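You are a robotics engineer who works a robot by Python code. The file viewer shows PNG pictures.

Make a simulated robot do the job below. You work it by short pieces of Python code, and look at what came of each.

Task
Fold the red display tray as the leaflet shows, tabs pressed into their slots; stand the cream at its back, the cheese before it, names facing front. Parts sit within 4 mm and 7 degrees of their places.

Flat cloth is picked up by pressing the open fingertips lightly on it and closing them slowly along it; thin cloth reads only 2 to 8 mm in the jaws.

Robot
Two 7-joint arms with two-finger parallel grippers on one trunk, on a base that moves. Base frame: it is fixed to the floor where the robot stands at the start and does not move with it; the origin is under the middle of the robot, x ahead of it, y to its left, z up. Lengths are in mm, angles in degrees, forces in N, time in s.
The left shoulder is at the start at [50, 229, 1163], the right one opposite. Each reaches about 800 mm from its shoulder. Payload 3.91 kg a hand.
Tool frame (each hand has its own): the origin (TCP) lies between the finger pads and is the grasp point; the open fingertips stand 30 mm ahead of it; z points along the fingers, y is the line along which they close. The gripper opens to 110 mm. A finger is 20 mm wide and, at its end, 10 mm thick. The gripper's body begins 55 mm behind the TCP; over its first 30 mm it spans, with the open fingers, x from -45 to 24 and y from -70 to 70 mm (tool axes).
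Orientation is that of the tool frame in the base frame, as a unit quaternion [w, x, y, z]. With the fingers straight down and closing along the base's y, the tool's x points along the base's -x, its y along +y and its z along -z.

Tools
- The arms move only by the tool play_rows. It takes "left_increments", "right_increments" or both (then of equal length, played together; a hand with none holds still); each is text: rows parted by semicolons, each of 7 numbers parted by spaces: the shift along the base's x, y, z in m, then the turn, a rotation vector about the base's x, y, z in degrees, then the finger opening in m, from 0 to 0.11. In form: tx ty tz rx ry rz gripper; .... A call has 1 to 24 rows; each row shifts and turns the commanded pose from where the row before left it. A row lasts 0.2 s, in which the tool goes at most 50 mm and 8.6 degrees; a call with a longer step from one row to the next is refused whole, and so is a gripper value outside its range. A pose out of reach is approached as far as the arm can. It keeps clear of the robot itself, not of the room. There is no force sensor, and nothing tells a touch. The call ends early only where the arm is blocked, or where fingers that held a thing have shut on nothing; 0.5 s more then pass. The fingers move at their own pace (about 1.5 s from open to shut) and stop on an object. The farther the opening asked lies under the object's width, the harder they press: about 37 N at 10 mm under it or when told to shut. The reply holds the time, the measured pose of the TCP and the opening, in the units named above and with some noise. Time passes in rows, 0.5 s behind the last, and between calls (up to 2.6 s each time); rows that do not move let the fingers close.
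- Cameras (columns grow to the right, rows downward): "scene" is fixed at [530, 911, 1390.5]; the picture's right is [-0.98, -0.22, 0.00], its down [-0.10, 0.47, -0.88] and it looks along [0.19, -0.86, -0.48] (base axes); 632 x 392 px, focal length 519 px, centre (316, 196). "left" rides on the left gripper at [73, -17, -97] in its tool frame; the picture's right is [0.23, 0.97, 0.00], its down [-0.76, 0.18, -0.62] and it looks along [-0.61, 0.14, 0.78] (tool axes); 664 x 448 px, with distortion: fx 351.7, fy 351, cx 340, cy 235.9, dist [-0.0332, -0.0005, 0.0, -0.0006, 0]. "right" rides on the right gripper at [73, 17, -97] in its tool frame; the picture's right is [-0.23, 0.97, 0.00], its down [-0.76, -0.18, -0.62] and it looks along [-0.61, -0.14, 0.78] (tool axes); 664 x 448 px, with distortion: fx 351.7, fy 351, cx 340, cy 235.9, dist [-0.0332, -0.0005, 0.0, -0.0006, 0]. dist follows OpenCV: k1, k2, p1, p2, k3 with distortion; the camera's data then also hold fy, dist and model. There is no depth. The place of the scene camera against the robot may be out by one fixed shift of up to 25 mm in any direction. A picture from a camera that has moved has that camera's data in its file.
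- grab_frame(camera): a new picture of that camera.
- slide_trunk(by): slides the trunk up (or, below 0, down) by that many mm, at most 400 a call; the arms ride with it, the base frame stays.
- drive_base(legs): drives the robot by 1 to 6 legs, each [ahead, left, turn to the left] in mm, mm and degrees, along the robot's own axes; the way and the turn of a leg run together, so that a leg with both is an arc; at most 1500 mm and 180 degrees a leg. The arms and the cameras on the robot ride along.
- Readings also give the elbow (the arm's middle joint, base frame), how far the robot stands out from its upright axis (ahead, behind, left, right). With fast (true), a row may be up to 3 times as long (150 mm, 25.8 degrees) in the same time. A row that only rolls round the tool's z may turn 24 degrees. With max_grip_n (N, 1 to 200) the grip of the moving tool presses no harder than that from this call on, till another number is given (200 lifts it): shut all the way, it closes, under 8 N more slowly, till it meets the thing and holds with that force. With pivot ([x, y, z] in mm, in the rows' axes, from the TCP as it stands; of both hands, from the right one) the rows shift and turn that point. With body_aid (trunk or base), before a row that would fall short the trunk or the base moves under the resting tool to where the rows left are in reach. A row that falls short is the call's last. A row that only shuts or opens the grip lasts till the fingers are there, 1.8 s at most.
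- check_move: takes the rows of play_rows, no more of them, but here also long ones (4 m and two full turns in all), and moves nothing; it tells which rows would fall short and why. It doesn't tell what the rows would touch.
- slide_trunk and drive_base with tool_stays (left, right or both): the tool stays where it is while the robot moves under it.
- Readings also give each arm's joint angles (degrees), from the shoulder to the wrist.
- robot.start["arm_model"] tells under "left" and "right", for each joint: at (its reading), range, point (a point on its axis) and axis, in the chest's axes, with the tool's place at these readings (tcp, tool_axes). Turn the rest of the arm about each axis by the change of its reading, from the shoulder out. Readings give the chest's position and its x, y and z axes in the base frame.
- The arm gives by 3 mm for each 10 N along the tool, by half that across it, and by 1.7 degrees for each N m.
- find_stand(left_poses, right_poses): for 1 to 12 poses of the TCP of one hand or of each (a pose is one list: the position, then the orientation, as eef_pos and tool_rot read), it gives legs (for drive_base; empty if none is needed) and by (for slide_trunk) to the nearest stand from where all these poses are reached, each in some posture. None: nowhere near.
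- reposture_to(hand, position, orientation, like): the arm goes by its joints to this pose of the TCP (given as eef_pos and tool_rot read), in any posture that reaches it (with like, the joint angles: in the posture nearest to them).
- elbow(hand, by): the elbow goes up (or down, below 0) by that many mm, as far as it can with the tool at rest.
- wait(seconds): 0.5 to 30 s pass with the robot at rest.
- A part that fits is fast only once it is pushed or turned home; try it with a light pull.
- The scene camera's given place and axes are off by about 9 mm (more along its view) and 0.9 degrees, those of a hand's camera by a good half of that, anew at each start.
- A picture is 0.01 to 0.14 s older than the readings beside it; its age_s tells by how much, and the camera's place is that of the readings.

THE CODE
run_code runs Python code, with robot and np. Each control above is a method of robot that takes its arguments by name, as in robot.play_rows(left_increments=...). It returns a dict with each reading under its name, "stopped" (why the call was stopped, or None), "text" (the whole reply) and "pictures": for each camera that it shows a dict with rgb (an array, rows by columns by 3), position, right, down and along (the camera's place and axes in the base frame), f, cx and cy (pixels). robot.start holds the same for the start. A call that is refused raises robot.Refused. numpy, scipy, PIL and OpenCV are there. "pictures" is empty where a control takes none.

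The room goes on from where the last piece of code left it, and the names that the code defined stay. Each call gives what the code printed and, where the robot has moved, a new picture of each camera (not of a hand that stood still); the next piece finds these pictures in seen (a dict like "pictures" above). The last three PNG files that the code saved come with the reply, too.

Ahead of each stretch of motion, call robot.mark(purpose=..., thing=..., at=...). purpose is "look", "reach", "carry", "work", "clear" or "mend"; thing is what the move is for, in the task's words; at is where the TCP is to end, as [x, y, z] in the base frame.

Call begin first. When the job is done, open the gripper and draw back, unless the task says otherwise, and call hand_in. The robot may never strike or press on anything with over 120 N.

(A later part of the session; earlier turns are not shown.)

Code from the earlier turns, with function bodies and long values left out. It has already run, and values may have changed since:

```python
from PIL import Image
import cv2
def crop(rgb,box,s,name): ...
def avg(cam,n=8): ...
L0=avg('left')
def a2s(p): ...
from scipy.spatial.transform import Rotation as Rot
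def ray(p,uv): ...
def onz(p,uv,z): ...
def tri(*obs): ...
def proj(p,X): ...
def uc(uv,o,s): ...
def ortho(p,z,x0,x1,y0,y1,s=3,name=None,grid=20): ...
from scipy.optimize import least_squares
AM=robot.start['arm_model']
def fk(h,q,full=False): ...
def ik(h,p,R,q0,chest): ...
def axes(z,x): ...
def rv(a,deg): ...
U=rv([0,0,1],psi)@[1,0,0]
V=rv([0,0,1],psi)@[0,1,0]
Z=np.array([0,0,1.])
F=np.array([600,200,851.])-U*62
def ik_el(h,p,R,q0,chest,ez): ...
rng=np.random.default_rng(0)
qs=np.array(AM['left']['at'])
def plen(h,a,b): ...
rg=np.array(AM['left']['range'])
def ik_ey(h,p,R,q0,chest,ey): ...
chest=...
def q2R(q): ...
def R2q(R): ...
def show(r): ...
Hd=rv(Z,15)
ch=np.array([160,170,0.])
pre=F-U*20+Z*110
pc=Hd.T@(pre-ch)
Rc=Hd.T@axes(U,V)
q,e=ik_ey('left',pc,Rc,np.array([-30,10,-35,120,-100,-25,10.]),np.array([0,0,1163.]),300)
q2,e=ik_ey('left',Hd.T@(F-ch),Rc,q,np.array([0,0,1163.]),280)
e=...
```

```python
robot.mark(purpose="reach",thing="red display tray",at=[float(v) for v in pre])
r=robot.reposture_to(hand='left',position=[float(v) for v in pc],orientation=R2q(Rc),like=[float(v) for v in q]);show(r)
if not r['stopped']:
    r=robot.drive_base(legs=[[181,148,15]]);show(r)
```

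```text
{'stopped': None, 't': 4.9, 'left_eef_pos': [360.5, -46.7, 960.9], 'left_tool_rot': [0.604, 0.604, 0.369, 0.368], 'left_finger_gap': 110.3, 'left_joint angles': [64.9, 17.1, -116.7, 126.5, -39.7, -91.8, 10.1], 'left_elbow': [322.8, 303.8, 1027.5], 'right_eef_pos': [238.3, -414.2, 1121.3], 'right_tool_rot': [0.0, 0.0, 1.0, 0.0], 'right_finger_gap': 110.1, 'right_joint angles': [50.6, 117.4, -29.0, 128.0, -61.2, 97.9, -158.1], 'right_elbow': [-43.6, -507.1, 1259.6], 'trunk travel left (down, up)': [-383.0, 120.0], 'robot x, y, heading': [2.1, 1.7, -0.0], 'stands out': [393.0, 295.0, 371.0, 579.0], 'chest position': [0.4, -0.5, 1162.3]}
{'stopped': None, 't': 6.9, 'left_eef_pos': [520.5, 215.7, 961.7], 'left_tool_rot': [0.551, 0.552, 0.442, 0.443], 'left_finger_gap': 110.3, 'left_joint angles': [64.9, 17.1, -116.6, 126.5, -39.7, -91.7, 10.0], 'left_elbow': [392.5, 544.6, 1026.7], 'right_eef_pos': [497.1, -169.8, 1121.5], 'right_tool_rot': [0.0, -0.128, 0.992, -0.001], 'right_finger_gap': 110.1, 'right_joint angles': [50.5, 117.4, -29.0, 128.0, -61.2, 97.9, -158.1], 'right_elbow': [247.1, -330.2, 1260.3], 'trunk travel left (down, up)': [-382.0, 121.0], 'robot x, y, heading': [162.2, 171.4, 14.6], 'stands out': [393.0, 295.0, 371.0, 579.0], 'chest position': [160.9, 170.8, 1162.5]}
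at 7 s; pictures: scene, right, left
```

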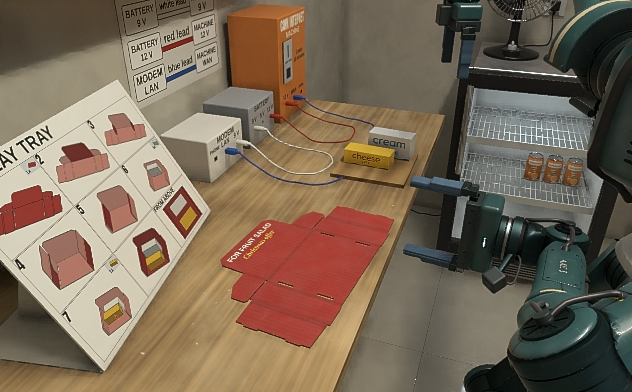

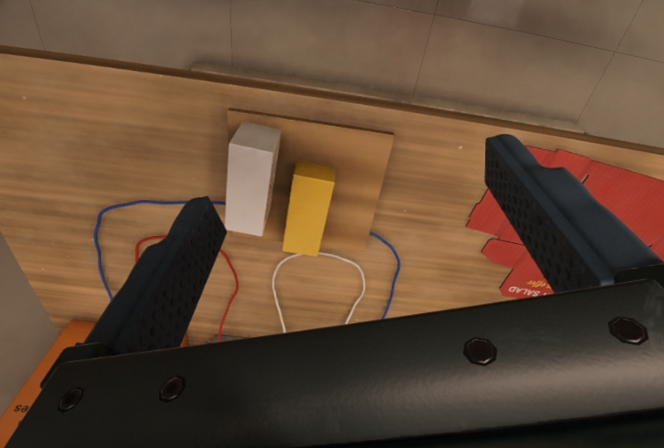

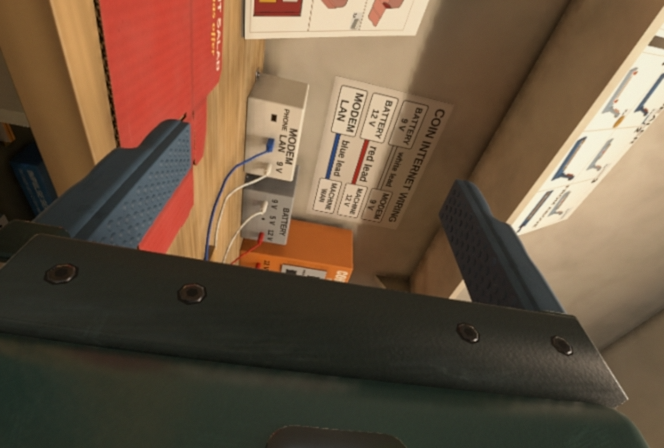

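```python
S1=avg('scene');L1=avg('left');R1=avg('right')
def meas(n=6):
    rs=[robot.grab_frame(camera='scene') for i in range(n)]
    return rs
g=robot.grab_frame(camera='scene');print(g.keys(),g['text'])
cur={h:[np.array(r[h+'_eef_pos']),q2R(r[h+'_tool_rot']),110.] for h in('left','right')}
last=r
def seg(a,b,vp=30,vr=7.5,n=None):
    w=Rot.from_matrix(b[1]@a[1].T).as_rotvec()
    if n is None: n=max(1,int(np.ceil(max(np.linalg.norm(b[0]-a[0])/vp,np.degrees(np.linalg.norm(w))/vr)-1e-6)))
    return [[a[0]+(b[0]-a[0])*k/n,Rot.from_rotvec(w*k/n).as_matrix()@a[1],b[2]] for k in range(1,n+1)]
def path(h,*wps,start=None):
    out=[];a=start or cur[h]
    for w in wps:
        b=[np.array(w[0],float) if w[0] is not None else a[0],w[1] if len(w)>1 and w[1] is not None else a[1],w[2] if len(w)>2 and w[2] is not None else a[2]]
        out+=seg(a,b,**(w[3] if len(w)>3 else {}));a=b
    return out
def rows(a,ps):
    o=[]
    for b in ps:
        d=(b[0]-a[0])/1000;w=np.degrees(Rot.from_matrix(b[1]@a[1].T).as_rotvec())
        o.append('%.5f %.5f %.5f %.3f %.3f %.3f %.4f'%(*d,*w,b[2]/1000));a=b
    return ';'.join(o)
def pad(P):
    n=max(len(v) for v in P.values());return {h:v+[v[-1]]*(n-len(v)) for h,v in P.items()},n
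def play(left=None,right=None,**kw):
    global last
    P,n=pad({h:v for h,v in(('left',left),('right',right)) if v})
    for i in range(0,n,24):
        r=robot.play_rows(**{h+'_increments':rows(cur[h],P[h][i:i+24]) for h in P},**kw);last=r
        for h in P: cur[h]=list(P[h][i:i+24][-1])
        if r['stopped']: print('STOPPED',r['text']);break
    rep(r);return r
def rep(r):
    for h in cur:
        p=np.array(r[h+'_eef_pos']);print(h,p,'err',p-cur[h][0],np.degrees(Rot.from_matrix(q2R(r[h+'_tool_rot'])@cur[h][1].T).as_rotvec()),'gap',r[h+'_finger_gap'],'q',r[h+'_joint angles'],'el',r[h+'_elbow'])
    print('t',r['t'],'chest',r['chest position'])
def check(left=None,right=None):
    P,n=pad({h:v for h,v in(('left',left),('right',right)) if v})
    idx=sorted(set(np.linspace(0,n-1,min(n,24)).round().astype(int)))
    print(robot.check_move(**{h+'_increments':rows(cur[h],[P[h][i] for i in idx]) for h in P})['text'])
pr=path('right',([615,150,1070],axes(-Z,-U),110,dict(vp=42)))
check(right=pr)
robot.mark(purpose="reach",thing="red display tray",at=[688,181,881])
r=play(right=pr);print(r['text'])
```

```text
dict_keys(['stopped', 'text', 'taken', 'pictures']) taken
every row is in reach
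left [520.7 215.8 961. ] err [ 0.2  0.1 -0.7] [-0.1  0.1 -0.1] gap 110.3 q [64.9, 17.1, -116.6, 126.5, -39.6, -91.7, 10.0] el [392.5, 544.6, 1026.7]
right [ 613.1  150.1 1069.1] err [-1.9  0.1 -0.9] [-0.1 -0.1 -0. ] gap 110.1 q [-54.0, 146.7, 62.3, 104.2, -62.3, 78.1, -92.8] el [522.4, -128.8, 1316.1]
t 9.5 chest [161.6, 171.3, 1162.6]
t: 9.5
left_eef_pos: [520.7, 215.8, 961.0]
left_tool_rot: [0.551, 0.552, 0.442, 0.442]
left_finger_gap: 110.3
left_joint angles: [64.9, 17.1, -116.6, 126.5, -39.6, -91.7, 10.0]
left_elbow: [392.5, 544.6, 1026.7]
right_eef_pos: [613.1, 150.1, 1069.1]
right_tool_rot: [0.001, 0.105, 0.995, -0.001]
right_finger_gap: 110.1
right_joint angles: [-54.0, 146.7, 62.3, 104.2, -62.3, 78.1, -92.8]
right_elbow: [522.4, -128.8, 1316.1]
right joints allow a turn about the tool's z of: [260.0, -80.0]
trunk travel left (down, up): [-382.0, 121.0]
robot x, y, heading: [162.6, 171.8, 14.7]
stands out: [481.0, 295.0, 371.0, 453.0]
chest position: [161.6, 171.3, 1162.6]
chest axes: [[0.9674, 0.2531, 0.0], [-0.2531, 0.9674, -0.0001], [0.0, 0.0001, 1.0]]
at 10 s; pictures: scene, right
```

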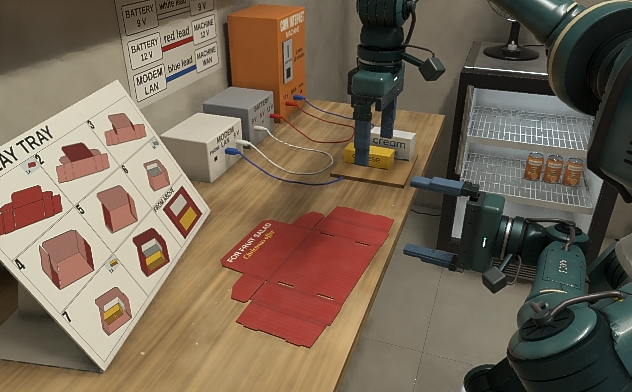

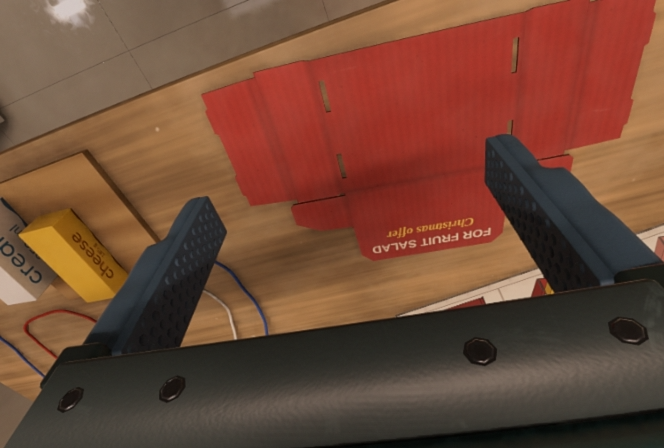

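```python
S2=avg('scene');R2=avg('right')
crop(R2['rgb'],(180,0,664,280),3,'a.png')
crop(R1['rgb'],(200,90,664,310),3,'b.png')
chest=np.array(r['chest position']);Hd=np.array(r['chest axes']).T
def ikw(h,p,R,q0): return ik(h,Hd.T@(np.array(p,float)-chest),Hd.T@R,np.array(q0,float),np.zeros(3))
qg=[80,60,-85,90,-95,88,-130]
Rm=rv(Z,20)@rv([0,1,0],-30)@axes(-Z,[-1,0,0])
for p in ([620,-120,1080],[640,-60,1080],[660,0,1080]):
    qq,e=ikw('right',p,Rm,qg);print(p,qq,e)
    qa=np.array(r['right_joint angles'])
    print([ (Hd@fk('right',qa+(qq-qa)*s)[0]+chest).round() for s in np.linspace(0,1,7)])
```

```text
[620, -120, 1080] [  87.1  100.1  -69.5  129.1  -90.9   76.  -154.8] 0.0051800262088878895
[array([ 615.,  149., 1070.]), array([ 660.,   24., 1126.]), array([ 657.,  -93., 1164.]), array([ 632., -173., 1161.]), array([ 613., -200., 1128.]), array([ 612., -175., 1094.]), array([ 620., -120., 1080.])]
[640, -60, 1080] [  89.5   87.2  -71.6  128.9  -96.7   79.9 -142.9] 0.003970069991532732
[array([ 615.,  149., 1070.]), array([ 663.,   13., 1126.]), array([ 658., -106., 1156.]), array([ 635., -175., 1140.]), array([ 626., -178., 1103.]), array([ 633., -129., 1078.]), array([ 640.,  -60., 1080.])]
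[660, 0, 1080] [  94.4   74.1  -77.6  125.8 -101.    82.1 -133.3] 0.003101402864664291
[array([ 615.,  149., 1070.]), array([ 668.,   -1., 1128.]), array([ 661., -124., 1148.]), array([ 643., -179., 1118.]), array([ 644., -155., 1077.]), array([ 656.,  -81., 1063.]), array([ 660.,    0., 1080.])]
at 10 s; pictures: a.png, b.png
```

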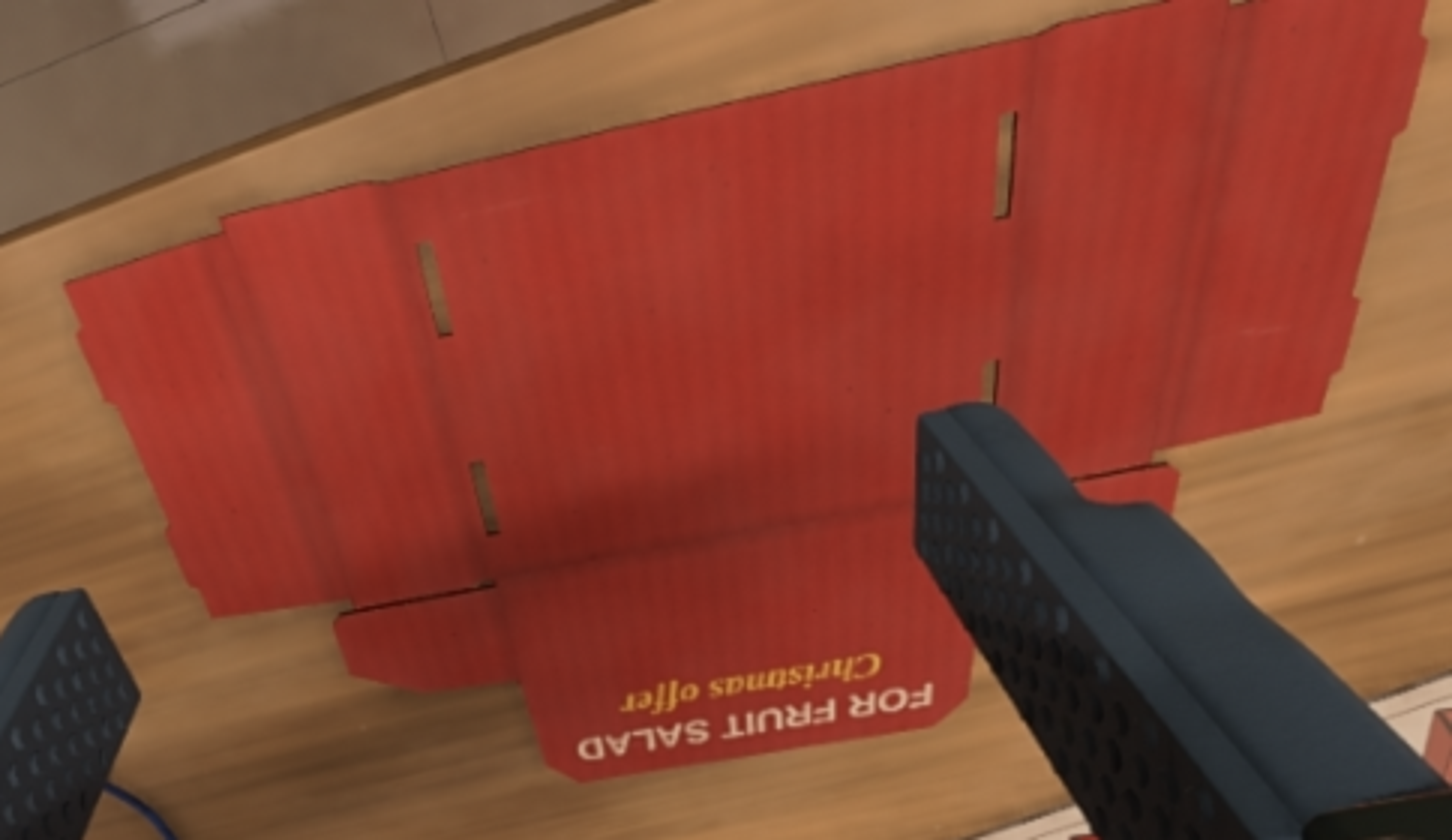

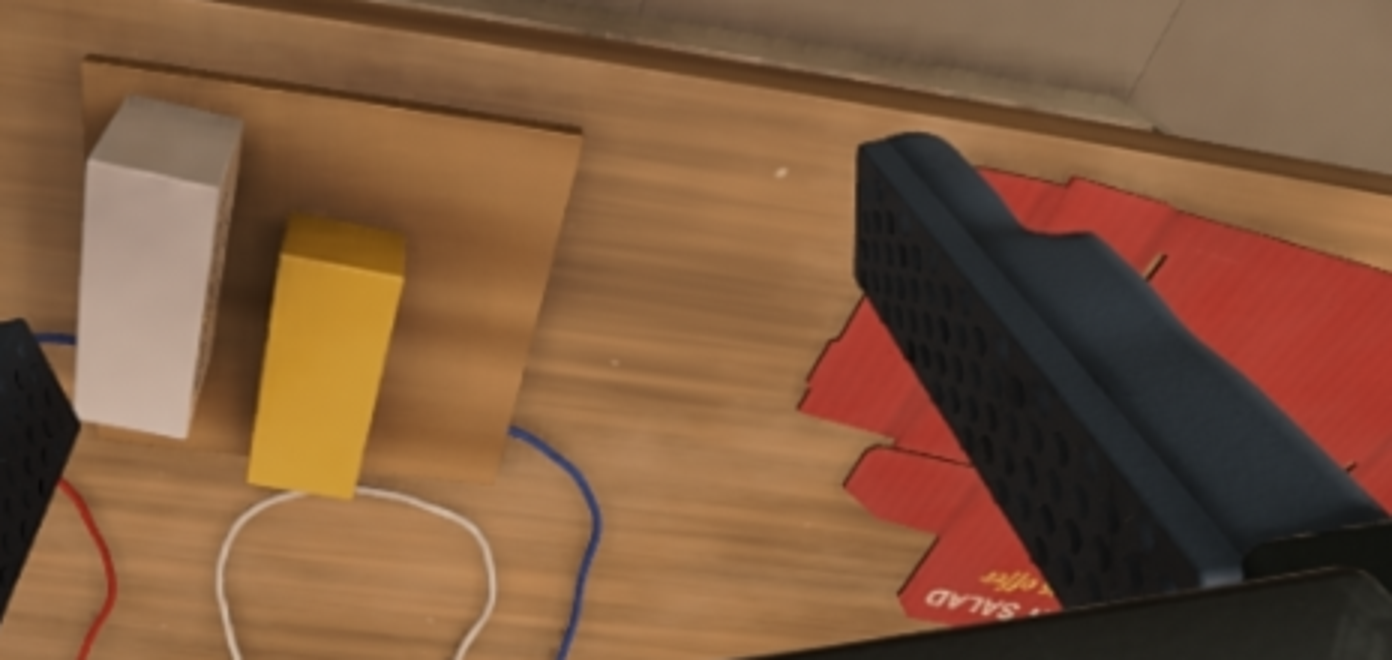

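```python
Rm=rv(Z,33)@rv([0,1,0],-35)@axes(-Z,[-1,0,0]);pm=np.array([690,-50,1050.])
qq,e=ikw('right',pm,Rm,qg);print(qq,e)
print([ (Hd@fk('right',qa+(qq-qa)*s)[0]+chest).round() for s in np.linspace(0,1,7)])
def repost(h,p,R,like):
    global last
    r=robot.reposture_to(hand=h,position=[float(v) for v in p],orientation=R2q(R),like=[float(v) for v in like]);last=r
    cur[h][0]=np.array(p,float);cur[h][1]=R;print(r['stopped']);rep(r);return r
def mark(p,t,at): robot.mark(purpose=p,thing=t,at=[round(float(v),1) for v in at])
mark("mend","red display tray",pm)
r=repost('right',pm,Rm,qq)
S3=avg('scene');R3=avg('right')
```

```text
[  83.8   84.9  -75.   119.7  -96.6   64.5 -161.7] 0.005217515518786209
[array([ 615.,  149., 1070.]), array([ 675.,   14., 1122.]), array([ 680., -109., 1149.]), array([ 666., -182., 1129.]), array([ 664., -186., 1085.]), array([ 677., -131., 1053.]), array([ 690.,  -50., 1050.])]
None
left [520.8 215.8 961.2] err [ 0.3  0.1 -0.5] [0. 0. 0.] gap 110.3 q [65.1, 17.0, -116.9, 126.3, -39.7, -91.8, 10.3] el [392.9, 546.2, 1029.1]
right [ 690.7  -50.  1050.4] err [0.7 0.  0.4] [ 0.1 -0.1  0.1] gap 110.1 q [75.5, 84.5, -66.4, 119.7, -97.2, 65.1, -161.7] el [391.3, -320.1, 1160.4]
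t 14.5 chest [161.2, 172.1, 1163.3]
at 15 s; pictures: scene, right
```

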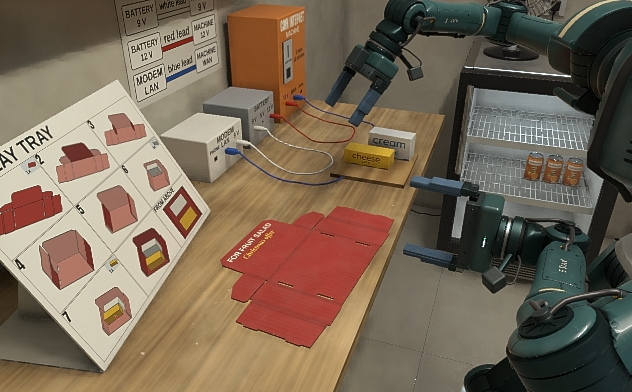

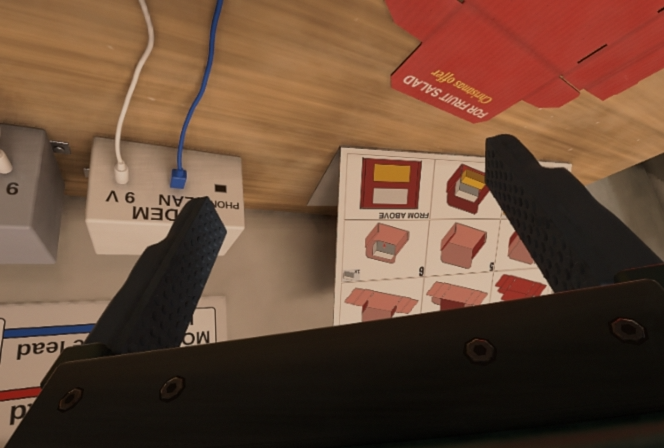

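```python
crop(R3['rgb'],(370,0,664,140),5,'a.png')
crop(R3['rgb'],(335,140,515,280),8,'b.png')
crop(S3['rgb'],(210,195,400,355),7,'c.png')
```

```text
at 15 s; pictures: a.png, b.png, c.png
```

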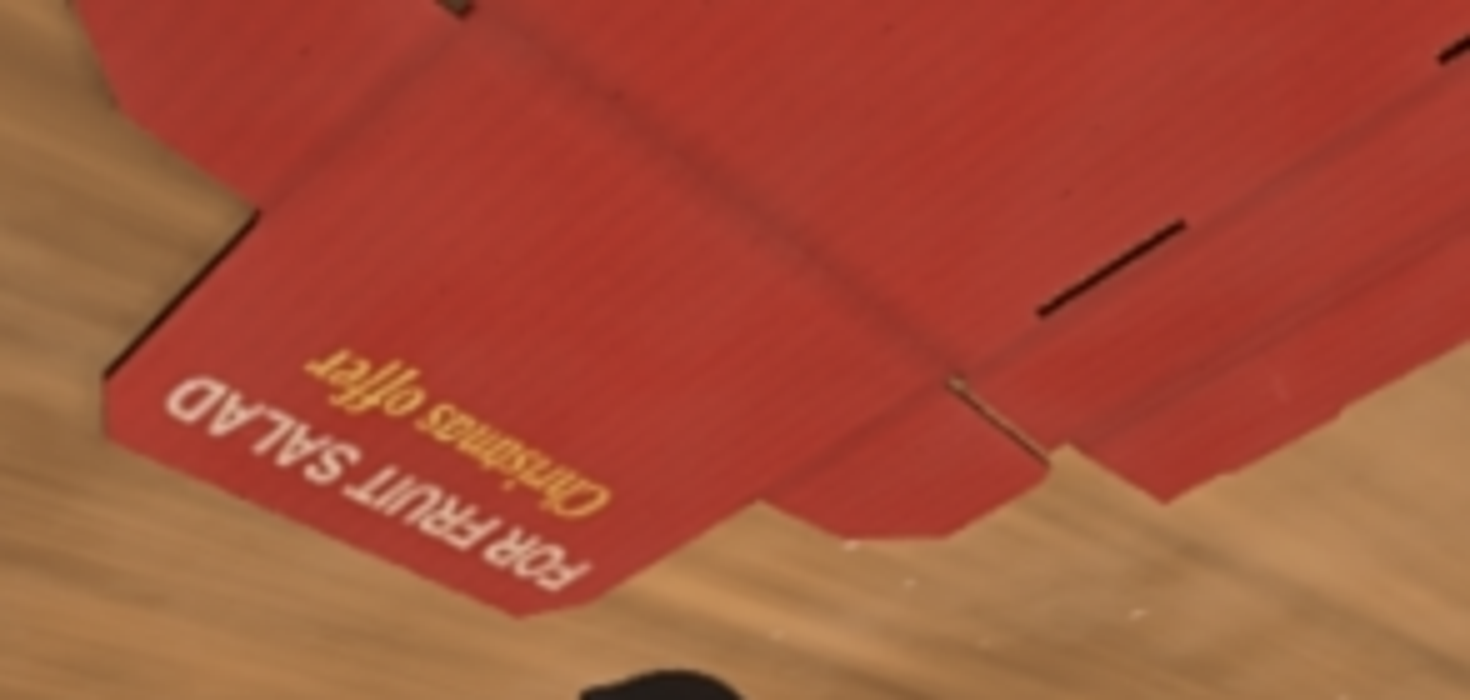

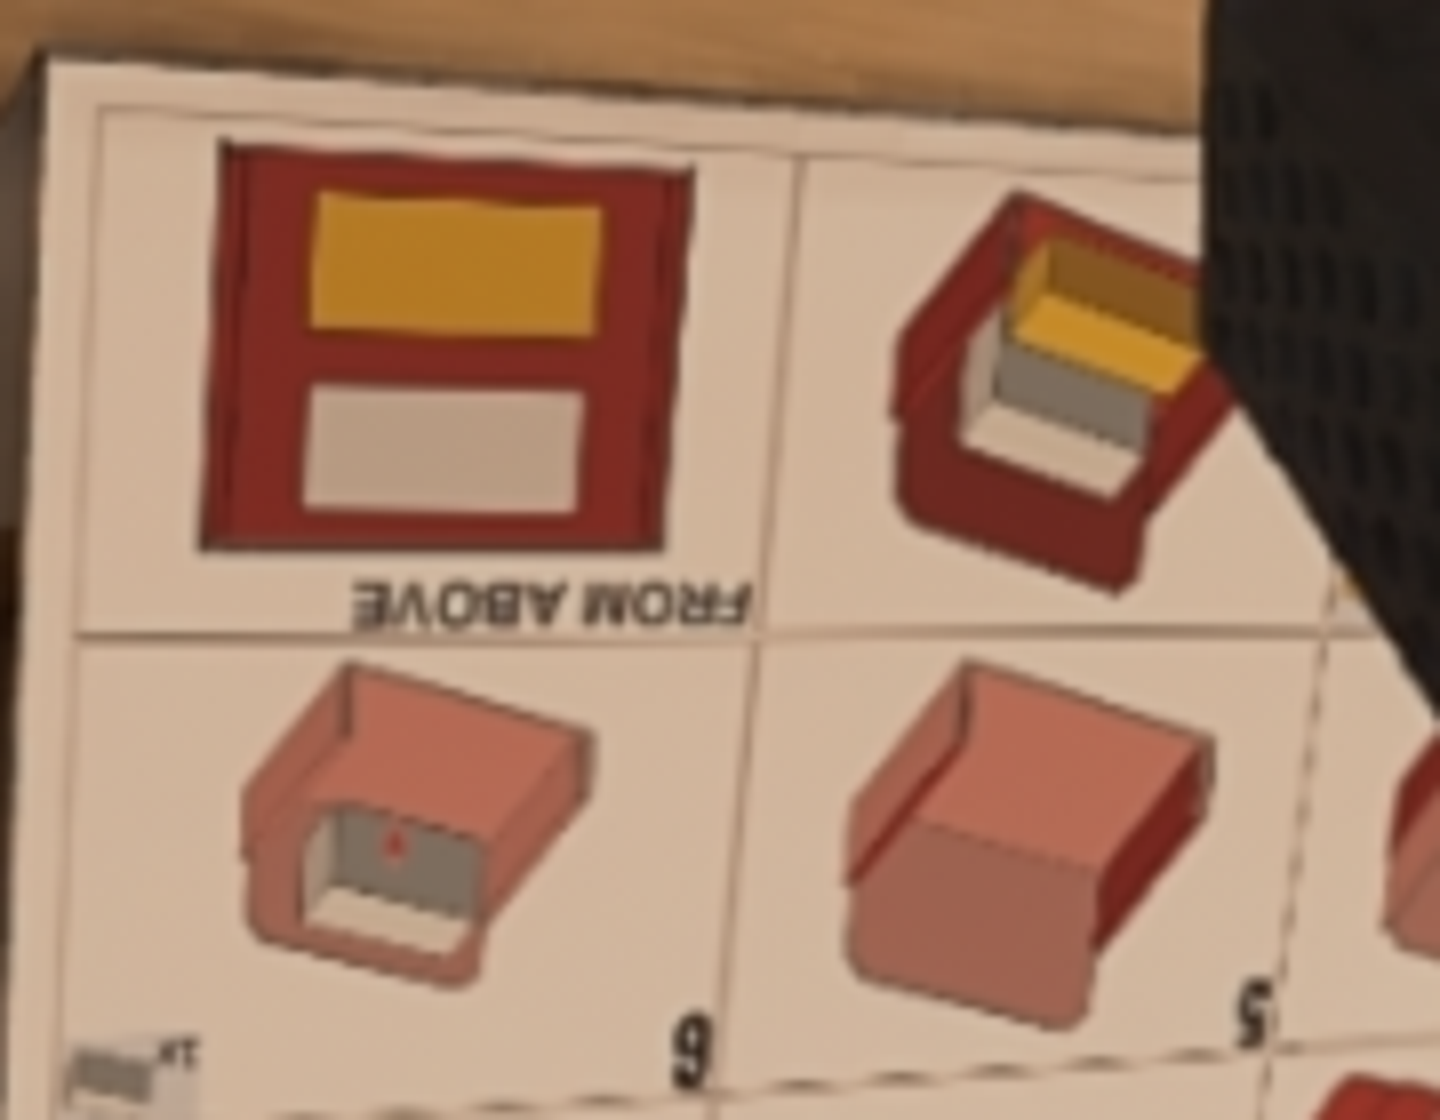

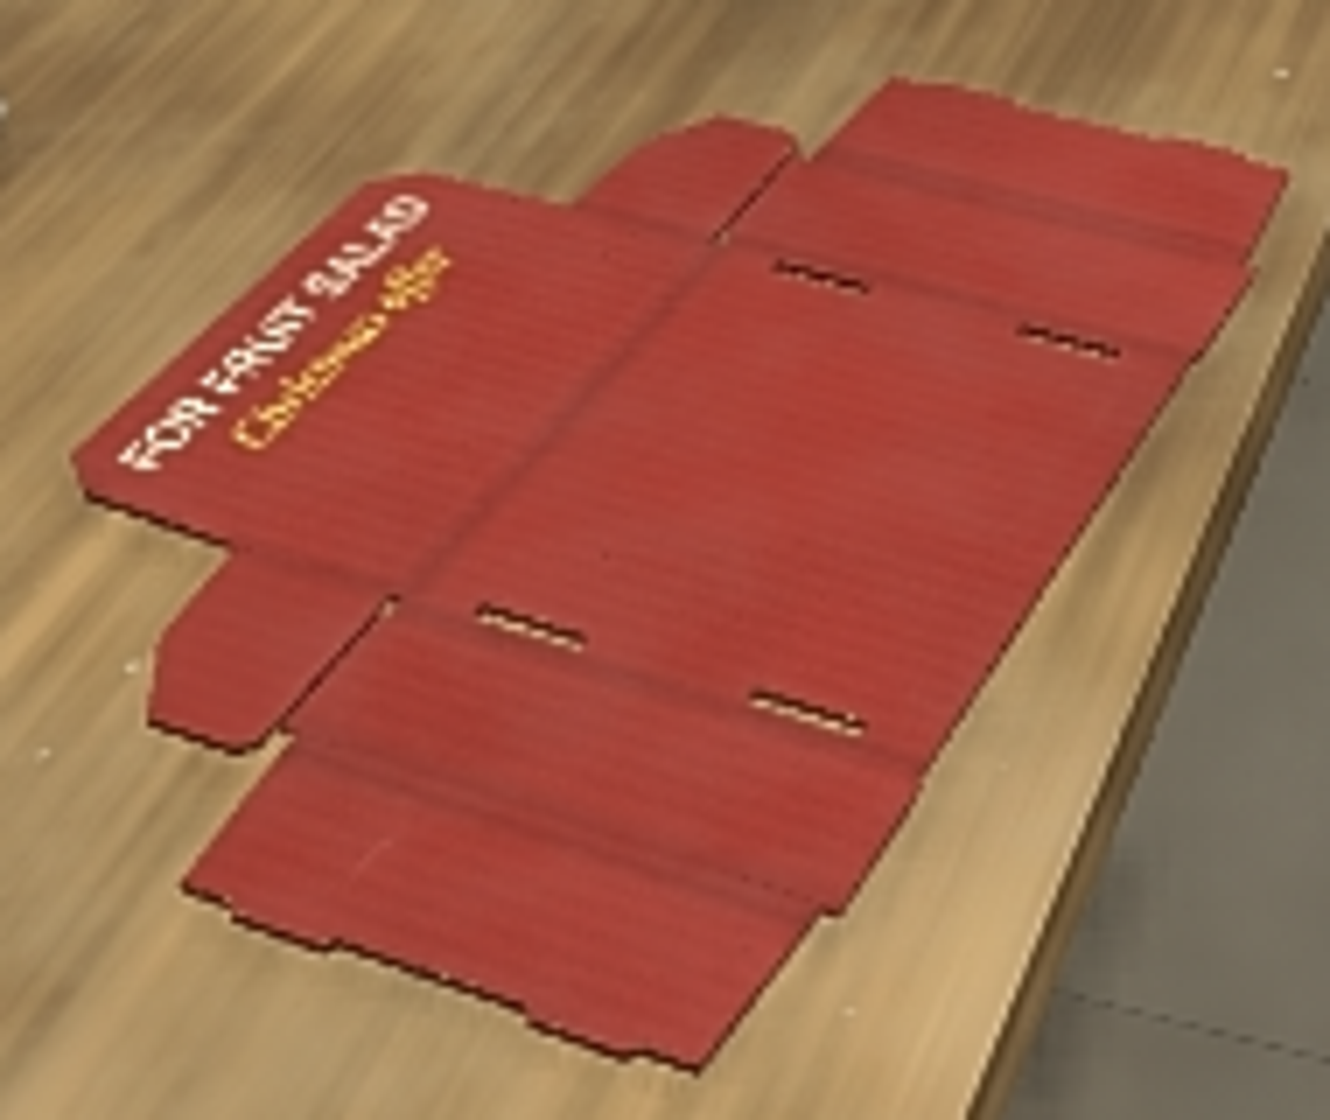

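```python
CAMT={'left':np.array([73,-17,-97.]),'right':np.array([73,17,-97.])}
def camR(p): return np.stack([p['right'],p['down'],p['along']],1)
# tool->camera rotation from the stated mounts, refined by the start data
def nomR(h):
    s=1 if h=='left' else -1
    M=np.array([[s*.2271,.9739,0],[-.7604,s*.1773,-.6247],[-.6084,s*.1419,.7809]]).T
    u,_,vt=np.linalg.svd(M);return u@vt
def toolpose(p,h):
    R=camR(p)@nomR(h).T;return np.array(p['position'])-R@CAMT[h],R
def tips(pos,R,gap=110): return [pos+R@np.array([x,y*gap/2,30]) for y in(1,-1) for x in(10,-10)]
def cropm(p,box,s,pts,name=None,lines=()):
    im=np.array(Image.fromarray(p['rgb']).crop(box).resize(((box[2]-box[0])*s,(box[3]-box[1])*s),Image.BICUBIC))
    f=lambda X:tuple(int(round(v)) for v in (proj(p,X)-box[:2]+.5)*s-.5)
    for X in pts: cv2.circle(im,f(X),2,(0,255,0),-1)
    for ln in lines:
        for a,b in zip(ln[:-1],ln[1:]): cv2.line(im,f(a),f(b),(0,255,255),1)
    if name: Image.fromarray(im).save(name)
    return im
cropm(S3,(395,165,495,280),8,tips(*toolpose(L1,'left')),'a.png')
a=cropm(S2,(335,100,405,180),8,tips(*toolpose(R2,'right')));b=cropm(S3,(315,60,395,140),8,tips(*toolpose(R3,'right')))
Image.fromarray(np.hstack([a,b])).save('b.png')
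a=cropm(L1,(80,0,520,240),3,tips(*toolpose(L1,'left')));b=cropm(R2,(120,100,560,260),3,tips(*toolpose(R2,'right')))
Image.fromarray(np.vstack([a,b])).save('c.png')
for p in (R1,R2,R3): print(toolpose(p,'right')[0])
for i in range(4): print(robot.grab_frame(camera='right')['pictures']['right']['position'])
```

```text
[ 496.3 -170.8 1120.1]
[ 613.5  150.2 1068.5]
[ 689.7  -49.8 1048.4]
[ 583.6  -98.4 1086. ]
[ 583.6  -98.4 1086. ]
[ 583.6  -98.4 1086. ]
[ 583.6  -98.4 1086. ]
at 15 s; pictures: a.png, b.png, c.png
```

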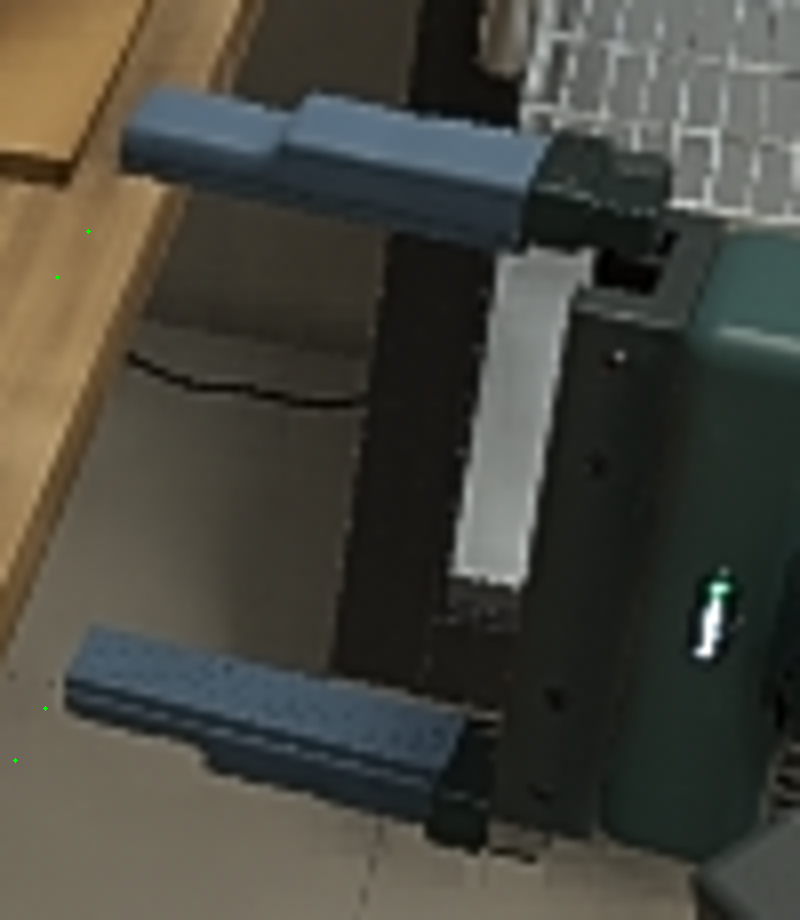

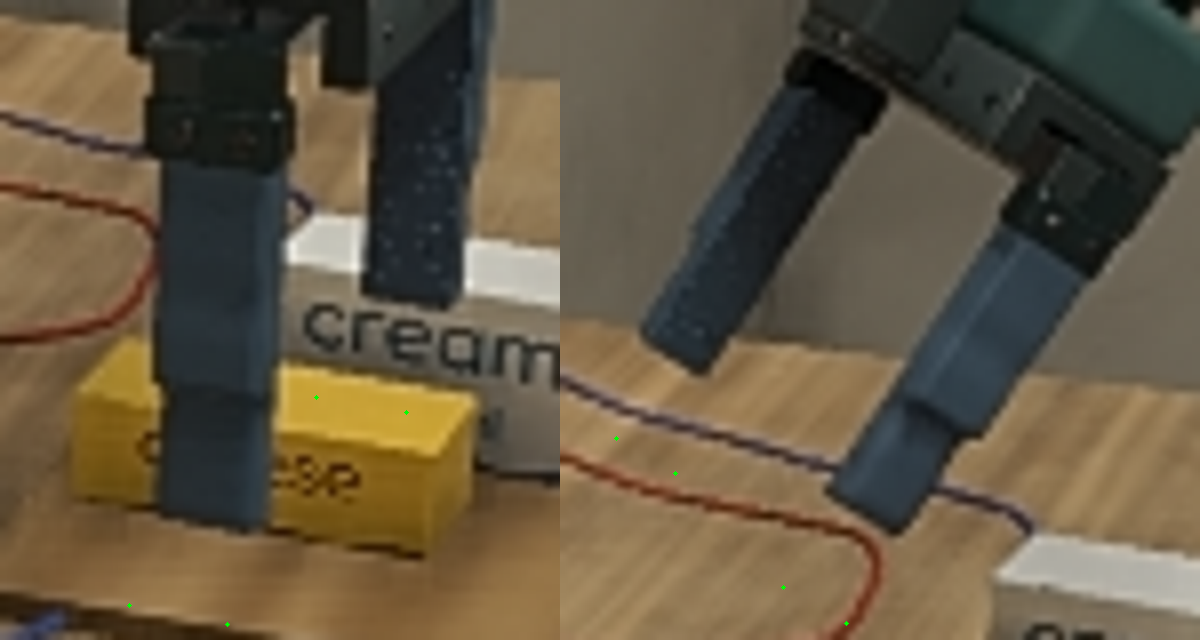

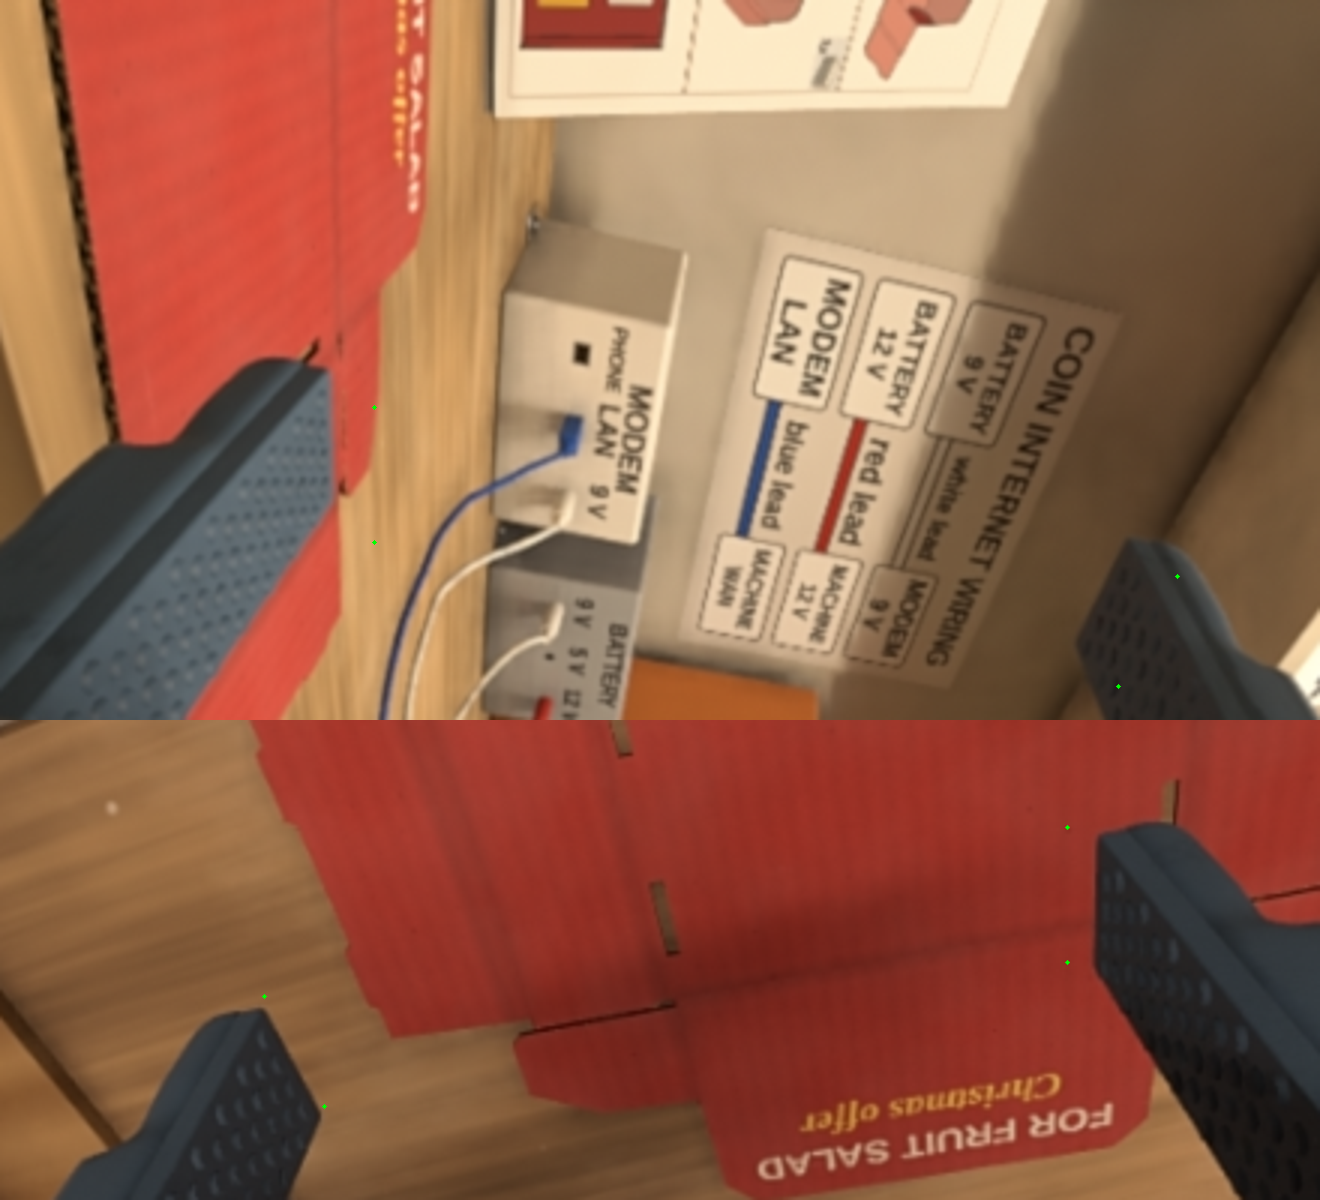

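```python
VIEW={'S':('scene',S3,None),'R1':('right',R1,[496.8,-170.1,1121.]),'R2':('right',R2,[613.4,150.1,1069.]),'R3':('right',R3,[690.2,-49.9,1049.6]),'L0':('left',L0,[376.1,178.5,1114.4]),'L1':('left',L1,[520.7,215.8,961.3])}
OBS=[];FIX=[]
def add(v,o,s,**kw):
    for k,uv in kw.items(): OBS.append((v,k,np.array(uc(uv,o,s))))
add('S',(210,195),7,RF=(1289,173),RB=(891,77),LF=(699,1069),LB=(183,882),stR=(1258,268),stL=(843,911),sRF=(1068,343),sRB=(822,277),sLF=(807,713),sLB=(531,628),hTR=(375,180),hSR=(432,173),hTL=(71,457),hSL=(86,491),eR=(575,205),eL=(233,543),c1=(1281,73),c2=(131,667),c3=(43,751))
add('R2',(180,0),3,RF=(65,284),RB=(212,617),LB=(1321,411),stR=(220,218),sRF=(435,289),sRB=(485,497),sLF=(1006,165),hTR=(581,782),hSR=(547,763),hTL=(936,726),hSL=(968,695),eR=(521,681),c3=(1361,540))
add('R2',(120,100),3,c1=(111,87))
add('R3',(370,0),5,hTR=(106,437),hSR=(108,378),hTL=(520,618),hSL=(594,603),eR=(261,212),eL=(760,500),LB=(1166,504),sLB=(1112,270),c2=(851,545),c3=(909,581))
add('R1',(200,90),3,c1=(781,172),RB=(798,408),stR=(1073,178),eR=(938,534),hSR=(899,595),hTR=(908,616),m0=(89,159),m1=(219,187),m2=(185,438),m3=(75,418),k0=(281,253),k1=(403,277),k2=(353,498),k3=(248,483))
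add('S',(310,110),7,m0=(742,162),m1=(708,204),m2=(411,157),m3=(450,116),k0=(594,275),k1=(553,326),k2=(239,272),k3=(287,226))
add('L0',(140,150),4,RF=(163,183),LF=(1158,538),sRF=(463,352),sLF=(884,496),stL=(1051,485),stR=(330,226))
add('L1',(80,0),3,hTR=(425,212),hSR=(416,246),eR=(380,287),RB=(341,610),lb=(496,117),lt=(1008,105),ph=(581,353))
add('R3',(335,140),8,lb=(47,60));add('R3',(0,0),1,ph=(220.5,188.3));add('S',(0,70),4,lb=(842,566),lt=(470,40))
def vp(v):
    h,p,pos=VIEW[v];return np.array(pos),toolpose(p,h)[1]
def addf(v,tv,tp,uv,o,s): FIX.append((v,tv,np.array(tp,float),np.array(uc(uv,o,s))))
for tp,uv in [((10,-55,30),(65,680)),((-10,-55,30),(94,627)),((10,55,30),(124,172))]: addf('S','L1',tp,uv,(395,165),8)
for tp,uv in [((-10,-55,30),(362,291)),((10,-55,30),(453,307)),((-10,64,30),(161,512)),((10,64,30),(262,531))]: addf('S','R2',tp,uv,(335,100),8)
for tp,uv in [((-10,-55,30),(83,341)),((10,-55,30),(142,376))]: addf('S','R3',tp,uv,(315,60),8)
for tp,uv in [((10,55,30),(918,416)),((-10,55,30),(916,548)),((10,-55,30),(82,589)),((-10,-55,30),(141,695))]: addf('R2','R2',tp,uv,(180,0),3)
for tp,uv in [((10,-55,30),(329,368)),((-10,-55,30),(333,503)),((10,55,30),(1128,541)),((-10,55,30),(1077,648))]: addf('L1','L1',tp,uv,(80,0),3)
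CAL={k:np.zeros(6) for k in('scene','left','right')}
def mk(p,pos,R):
    q=dict(p);q['position']=pos;q['right'],q['down'],q['along']=R.T;return q
def calcam(h,p,tp=None,tR=None,C=None):
    c=(C or CAL)[h];dR=Rot.from_rotvec(np.radians(c[3:])).as_matrix()
    if h=='scene': return mk(p,np.array(p['position'])+c[:3],camR(p)@dR)
    a,b=toolpose(p,h);tp=a if tp is None else tp;tR=b if tR is None else tR
    return mk(p,tp+tR@(CAMT[h]+c[:3]),tR@nomR(h)@dR)
GROUPS=[['sRF','sRB','sLF','sLB'],['c1','c2','c3'],['m0','m1','m2','m3'],['k0','k1','k2','k3'],['RF','RB','LF','LB'],['hTR','hTL']]
def ba():
    global CAL,PT,CV
    names=sorted({k for _,k,_ in OBS});hv=[v for v in VIEW if VIEW[v][0]!='scene']
    x0=np.r_[np.zeros(18+6*len(hv)),np.concatenate([tri(*[(VIEW[v][1],uv) for v,kk,uv in OBS if kk==k])[0] for k in names])]
    def un(x):
        C={'scene':x[:6],'left':x[6:12],'right':x[12:18]};d=x[18:18+6*len(hv)].reshape(-1,6)
        T={v:(vp(v)[0]+d[i,:3],Rot.from_rotvec(np.radians(d[i,3:])).as_matrix()@vp(v)[1]) for i,v in enumerate(hv)}
        cams={v:calcam(VIEW[v][0],VIEW[v][1],*(T.get(v,(None,None))),C=C) for v in VIEW}
        return C,d,T,cams,dict(zip(names,x[18+6*len(hv):].reshape(-1,3)))
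    def f(x):
        C,d,T,cams,P=un(x)
        o=[(proj(cams[v],P[k])-uv)/.5 for v,k,uv in OBS]+[(proj(cams[v],T[tv][0]+T[tv][1]@tp)-uv)/.7 for v,tv,tp,uv in FIX]
        o+=[C['scene']/[15,15,15,1,1,1],C['left']/[4,4,4,.6,.6,.6],C['right']/[4,4,4,.6,.6,.6],(d/[.5,.5,.5,.08,.08,.08]).ravel()]
        for g in GROUPS:
            z=np.array([P[k][2] for k in g]);o.append((z-z.mean())/.2)
        return np.concatenate(o)
    s=least_squares(f,x0,loss='soft_l1');CAL,d,T,CV,PT=un(s.x)
    print(CAL,np.sqrt(np.mean(s.fun**2)));print(d)
    for i,(v,k,uv) in enumerate(OBS):
        if np.abs(s.fun[2*i:2*i+2]).max()>2: print('bad',v,k,s.fun[2*i:2*i+2]*.5)
    print(s.fun[2*len(OBS):2*len(OBS)+2*len(FIX)]*.7)
ba()
for k in PT: print(k,PT[k])
```

```text
{'scene': array([ 11.3,  -6.6, -21.4,  -0.3,   0.2,  -0.3]), 'left': array([-1.4,  6.1, -4.4, -0.3,  0.2,  0.2]), 'right': array([-1.6, -2.4,  5.2,  0.2,  0.1, -0. ])} 5.199727088256465
[[ 0.1  0.2  0.2  0.  -0.   0. ]
 [ 0.3 -1.8  0.2 -0.1 -0.1 -0. ]
 [-0.5  0.1 -0.5 -0.   0.2  0.1]
 [ 0.  -0.   0.2  0.  -0.  -0. ]
 [-0.   0.2 -0.2  0.   0.   0. ]]
bad S eR [-1.2  0.2]
bad S c3 [-0.4  4.8]
bad R2 hTR [-1.1 -0. ]
bad R2 c3 [-41.3   0.2]
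bad R3 c3 [7.  0.1]
bad L1 RB [-0.4  1.3]
[ 0.6 -0.6  0.6 -0.5 -0.4  0.5 -0.1  0.  -0.  -0.  -0.4  0.1 -0.3  0.1  0.3  0.3  0.4  0.4 -0.1 -1.6 -0.5  1.1 -0.2 -1.1  0.7  1.3  0.2 -0.   0.3  0.5  0.2
 -1.2 -1.2  0.1]
LB [778.7 367.1 842.9]
LF [661.5 393.6 842.8]
RB [696.7   0.8 842.9]
RF [579.4  27.4 842.9]
c1 [586.8 -32.6 840.3]
c2 [816.1 300.  840.3]
c3 [820.9 342.  840.4]
eL [806.8 255.4 843.2]
eR [770.5  89.6 842. ]
hSL [848.1 243.4 843.6]
hSR [812.5  82.8 842.8]
hTL [858.5 229.3 843.2]
hTR [826.6  90.5 843.2]
k0 [ 603.1 -217.3  884.3]
k1 [ 611.7 -174.5  884.3]
k2 [ 717.3 -193.4  884.3]
k3 [ 709.6 -236.5  884.3]
lb [938.4  80.3 844.9]
lt [1085.8   90.9 1102. ]
m0 [ 559.9 -271.8  906.7]
m1 [ 568.3 -232.5  906.7]
m2 [ 669.2 -254.   906.7]
m3 [ 661.  -293.4  906.7]
ph [982.1 -62.6 889. ]
sLB [730.9 269.7 842.9]
sLF [662.6 283.8 842.9]
sRB [694.8 110.  842.9]
sRF [627.2 125.1 842.9]
stL [643.  343.2 842.1]
stR [583.7  78.9 843. ]
at 15 s; pictures: none, as the robot has not moved
```

```python
OBS=[o for o in OBS if o[1]!='c3']
add('S',(210,195),7,c3=(43,751));add('R2',(180,0),3,c3=(1361,540));add('R3',(370,0),5,c3=(1137,613))
ba()
for k in PT: print(k,PT[k])
d=PT['sLB']+PT['sLF']-PT['sRB']-PT['sRF']+PT['LB']+PT['LF']-PT['RB']-PT['RF']
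psi=np.degrees(np.arctan2(-d[0],d[1]));U=rv(Z,psi)@[1,0,0];V=rv(Z,psi)@[0,1,0];print(psi)
C0=(PT['sLB']+PT['sLF']+PT['sRB']+PT['sRF'])/4;print(C0)
def ortho2(p,O,A,B,a0,a1,b0,b1,s=4,name=None,grid=10):
    xs=np.arange(a1,a0,-1/s);ys=np.arange(b1,b0,-1/s)
    X,Y=np.meshgrid(xs,ys,indexing='ij')
    uv=proj(p,O+X[...,None]*A+Y[...,None]*B).astype(np.float32)
    im=cv2.remap(p['rgb'],uv[...,0],uv[...,1],cv2.INTER_CUBIC)
    for x in range(int(np.ceil(a0/grid))*grid,int(a1),grid):
        r=int((a1-x)*s);cv2.putText(im,str(x),(0,r+4),0,.4,(255,255,255),1)
        for y in range(int(np.ceil(b0/grid))*grid,int(b1),grid): cv2.circle(im,(int((b1-y)*s),r),1,(0,255,255),-1)
    for y in range(int(np.ceil(b0/grid))*grid,int(b1),grid): cv2.putText(im,str(y),(int((b1-y)*s)-12,12),0,.35,(255,255,255),1)
    if name: Image.fromarray(im).save(name)
    return im
ortho2(CV['R2'],C0,U,V,-120,180,-200,200,4,'a.png');
for k in PT: print(k,np.array([(PT[k]-C0)@a for a in(U,V,Z)]))
```

```text
{'scene': array([ 11. ,  -5.8, -21.1,  -0.3,   0.2,  -0.3]), 'left': array([-1.4,  6.3, -4.5, -0.3,  0.1,  0.1]), 'right': array([-1.7, -2. ,  5.2,  0.2, -0. , -0.1])} 4.023170265712523
[[ 0.2  0.3  0.3  0.  -0.   0. ]
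 [ 0.4 -1.6  0.3 -0.1 -0.1 -0. ]
 [-0.4  0.2 -0.5 -0.1  0.3  0.1]
 [-0.1 -0.   0.1  0.  -0.  -0. ]
 [-0.1  0.1 -0.3  0.   0.   0. ]]
bad S eR [-1.2  0.2]
bad S c2 [ 0.1 -1. ]
bad R2 hTR [-1.1 -0.1]
bad R3 c2 [0.3 1.2]
bad R1 hTR [-1.  -0.6]
bad L1 RB [-0.4  1.2]
bad S c3 [-6.1 21.8]
bad R2 c3 [ -0.3 -17.8]
bad R3 c3 [-14.   -3.9]
[ 0.7 -0.7  0.7 -0.5 -0.4  0.5 -0.1  0.1  0.   0.  -0.4  0.1 -0.3  0.2  0.5  0.3  0.6  0.5 -0.1 -1.5 -0.5  1.2 -0.3 -1.4  0.6  1.   0.2 -0.   0.3  0.5  0.2
 -1.2 -1.2  0.1]
LB [779.  366.8 842.1]
LF [661.6 393.2 842. ]
RB [697.1   0.1 842.1]
RF [579.5  26.5 842.1]
c1 [586.8 -33.1 841.1]
c2 [816.5 298.9 841.1]
c3 [814.1 380.4 841.5]
eL [807.2 254.8 842.3]
eR [770.9  89.2 841.4]
hSL [848.5 243.1 842.6]
hSR [812.9  82.3 842.1]
hTL [859.  229.  842.2]
hTR [827.2  90.1 842.4]
k0 [ 603.5 -217.8  884.2]
k1 [ 612.  -174.9  884.1]
k2 [ 717.8 -193.8  884.1]
k3 [ 710.2 -237.   884.2]
lb [939.2  79.8 844. ]
lt [1087.1   90.3 1101.5]
m0 [ 560.2 -272.2  906.7]
m1 [ 568.6 -233.   906.7]
m2 [ 669.7 -254.4  906.7]
m3 [ 661.5 -293.9  906.7]
ph [983.1 -63.3 888.3]
sLB [731.3 269.  842.2]
sLF [662.6 283.5 842.2]
sRB [695.1 109.4 842.2]
sRF [627.3 124.5 842.2]
stL [643.1 342.9 841.4]
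stR [583.7  78.3 842.5]
-12.618655474155828
[679.1 196.6 842.2]
LB [ 60.4 187.9  -0.1]
LF [-60.  188.   -0.2]
RB [  60.6 -187.8   -0.1]
RF [ -60.  -187.8   -0.1]
c1 [ -39.9 -244.4   -1. ]
c2 [111.8 129.9  -1.1]
c3 [ 91.6 208.8  -0.7]
eL [112.4  84.8   0.1]
eR [113.1 -84.8  -0.8]
hSL [155.2  82.4   0.4]
hSR [155.6 -82.3  -0.1]
hTL [168.5  70.9   0.1]
hTR [167.9 -71.6   0.2]
k0 [  16.8 -420.9   42. ]
k1 [  15.7 -377.3   42. ]
k2 [ 123.1 -372.6   42. ]
k3 [ 125.1 -416.3   42. ]
lb [279.4 -57.2   1.8]
lt [421.5 -14.6 259.3]
m0 [ -13.5 -483.5   64.5]
m1 [ -13.9 -443.3   64.5]
m2 [  89.4 -442.2   64.5]
m3 [  90.  -482.5   64.5]
ph [ 353.5 -187.2   46.1]
sLB [35.2 82.1  0. ]
sLF [-35.1  81.2  -0. ]
sRB [ 34.7 -81.6   0. ]
sRF [-34.8 -81.7  -0. ]
stL [-67.  134.8  -0.8]
stR [ -67.2 -136.3    0.3]
at 15 s; pictures: a.png
```

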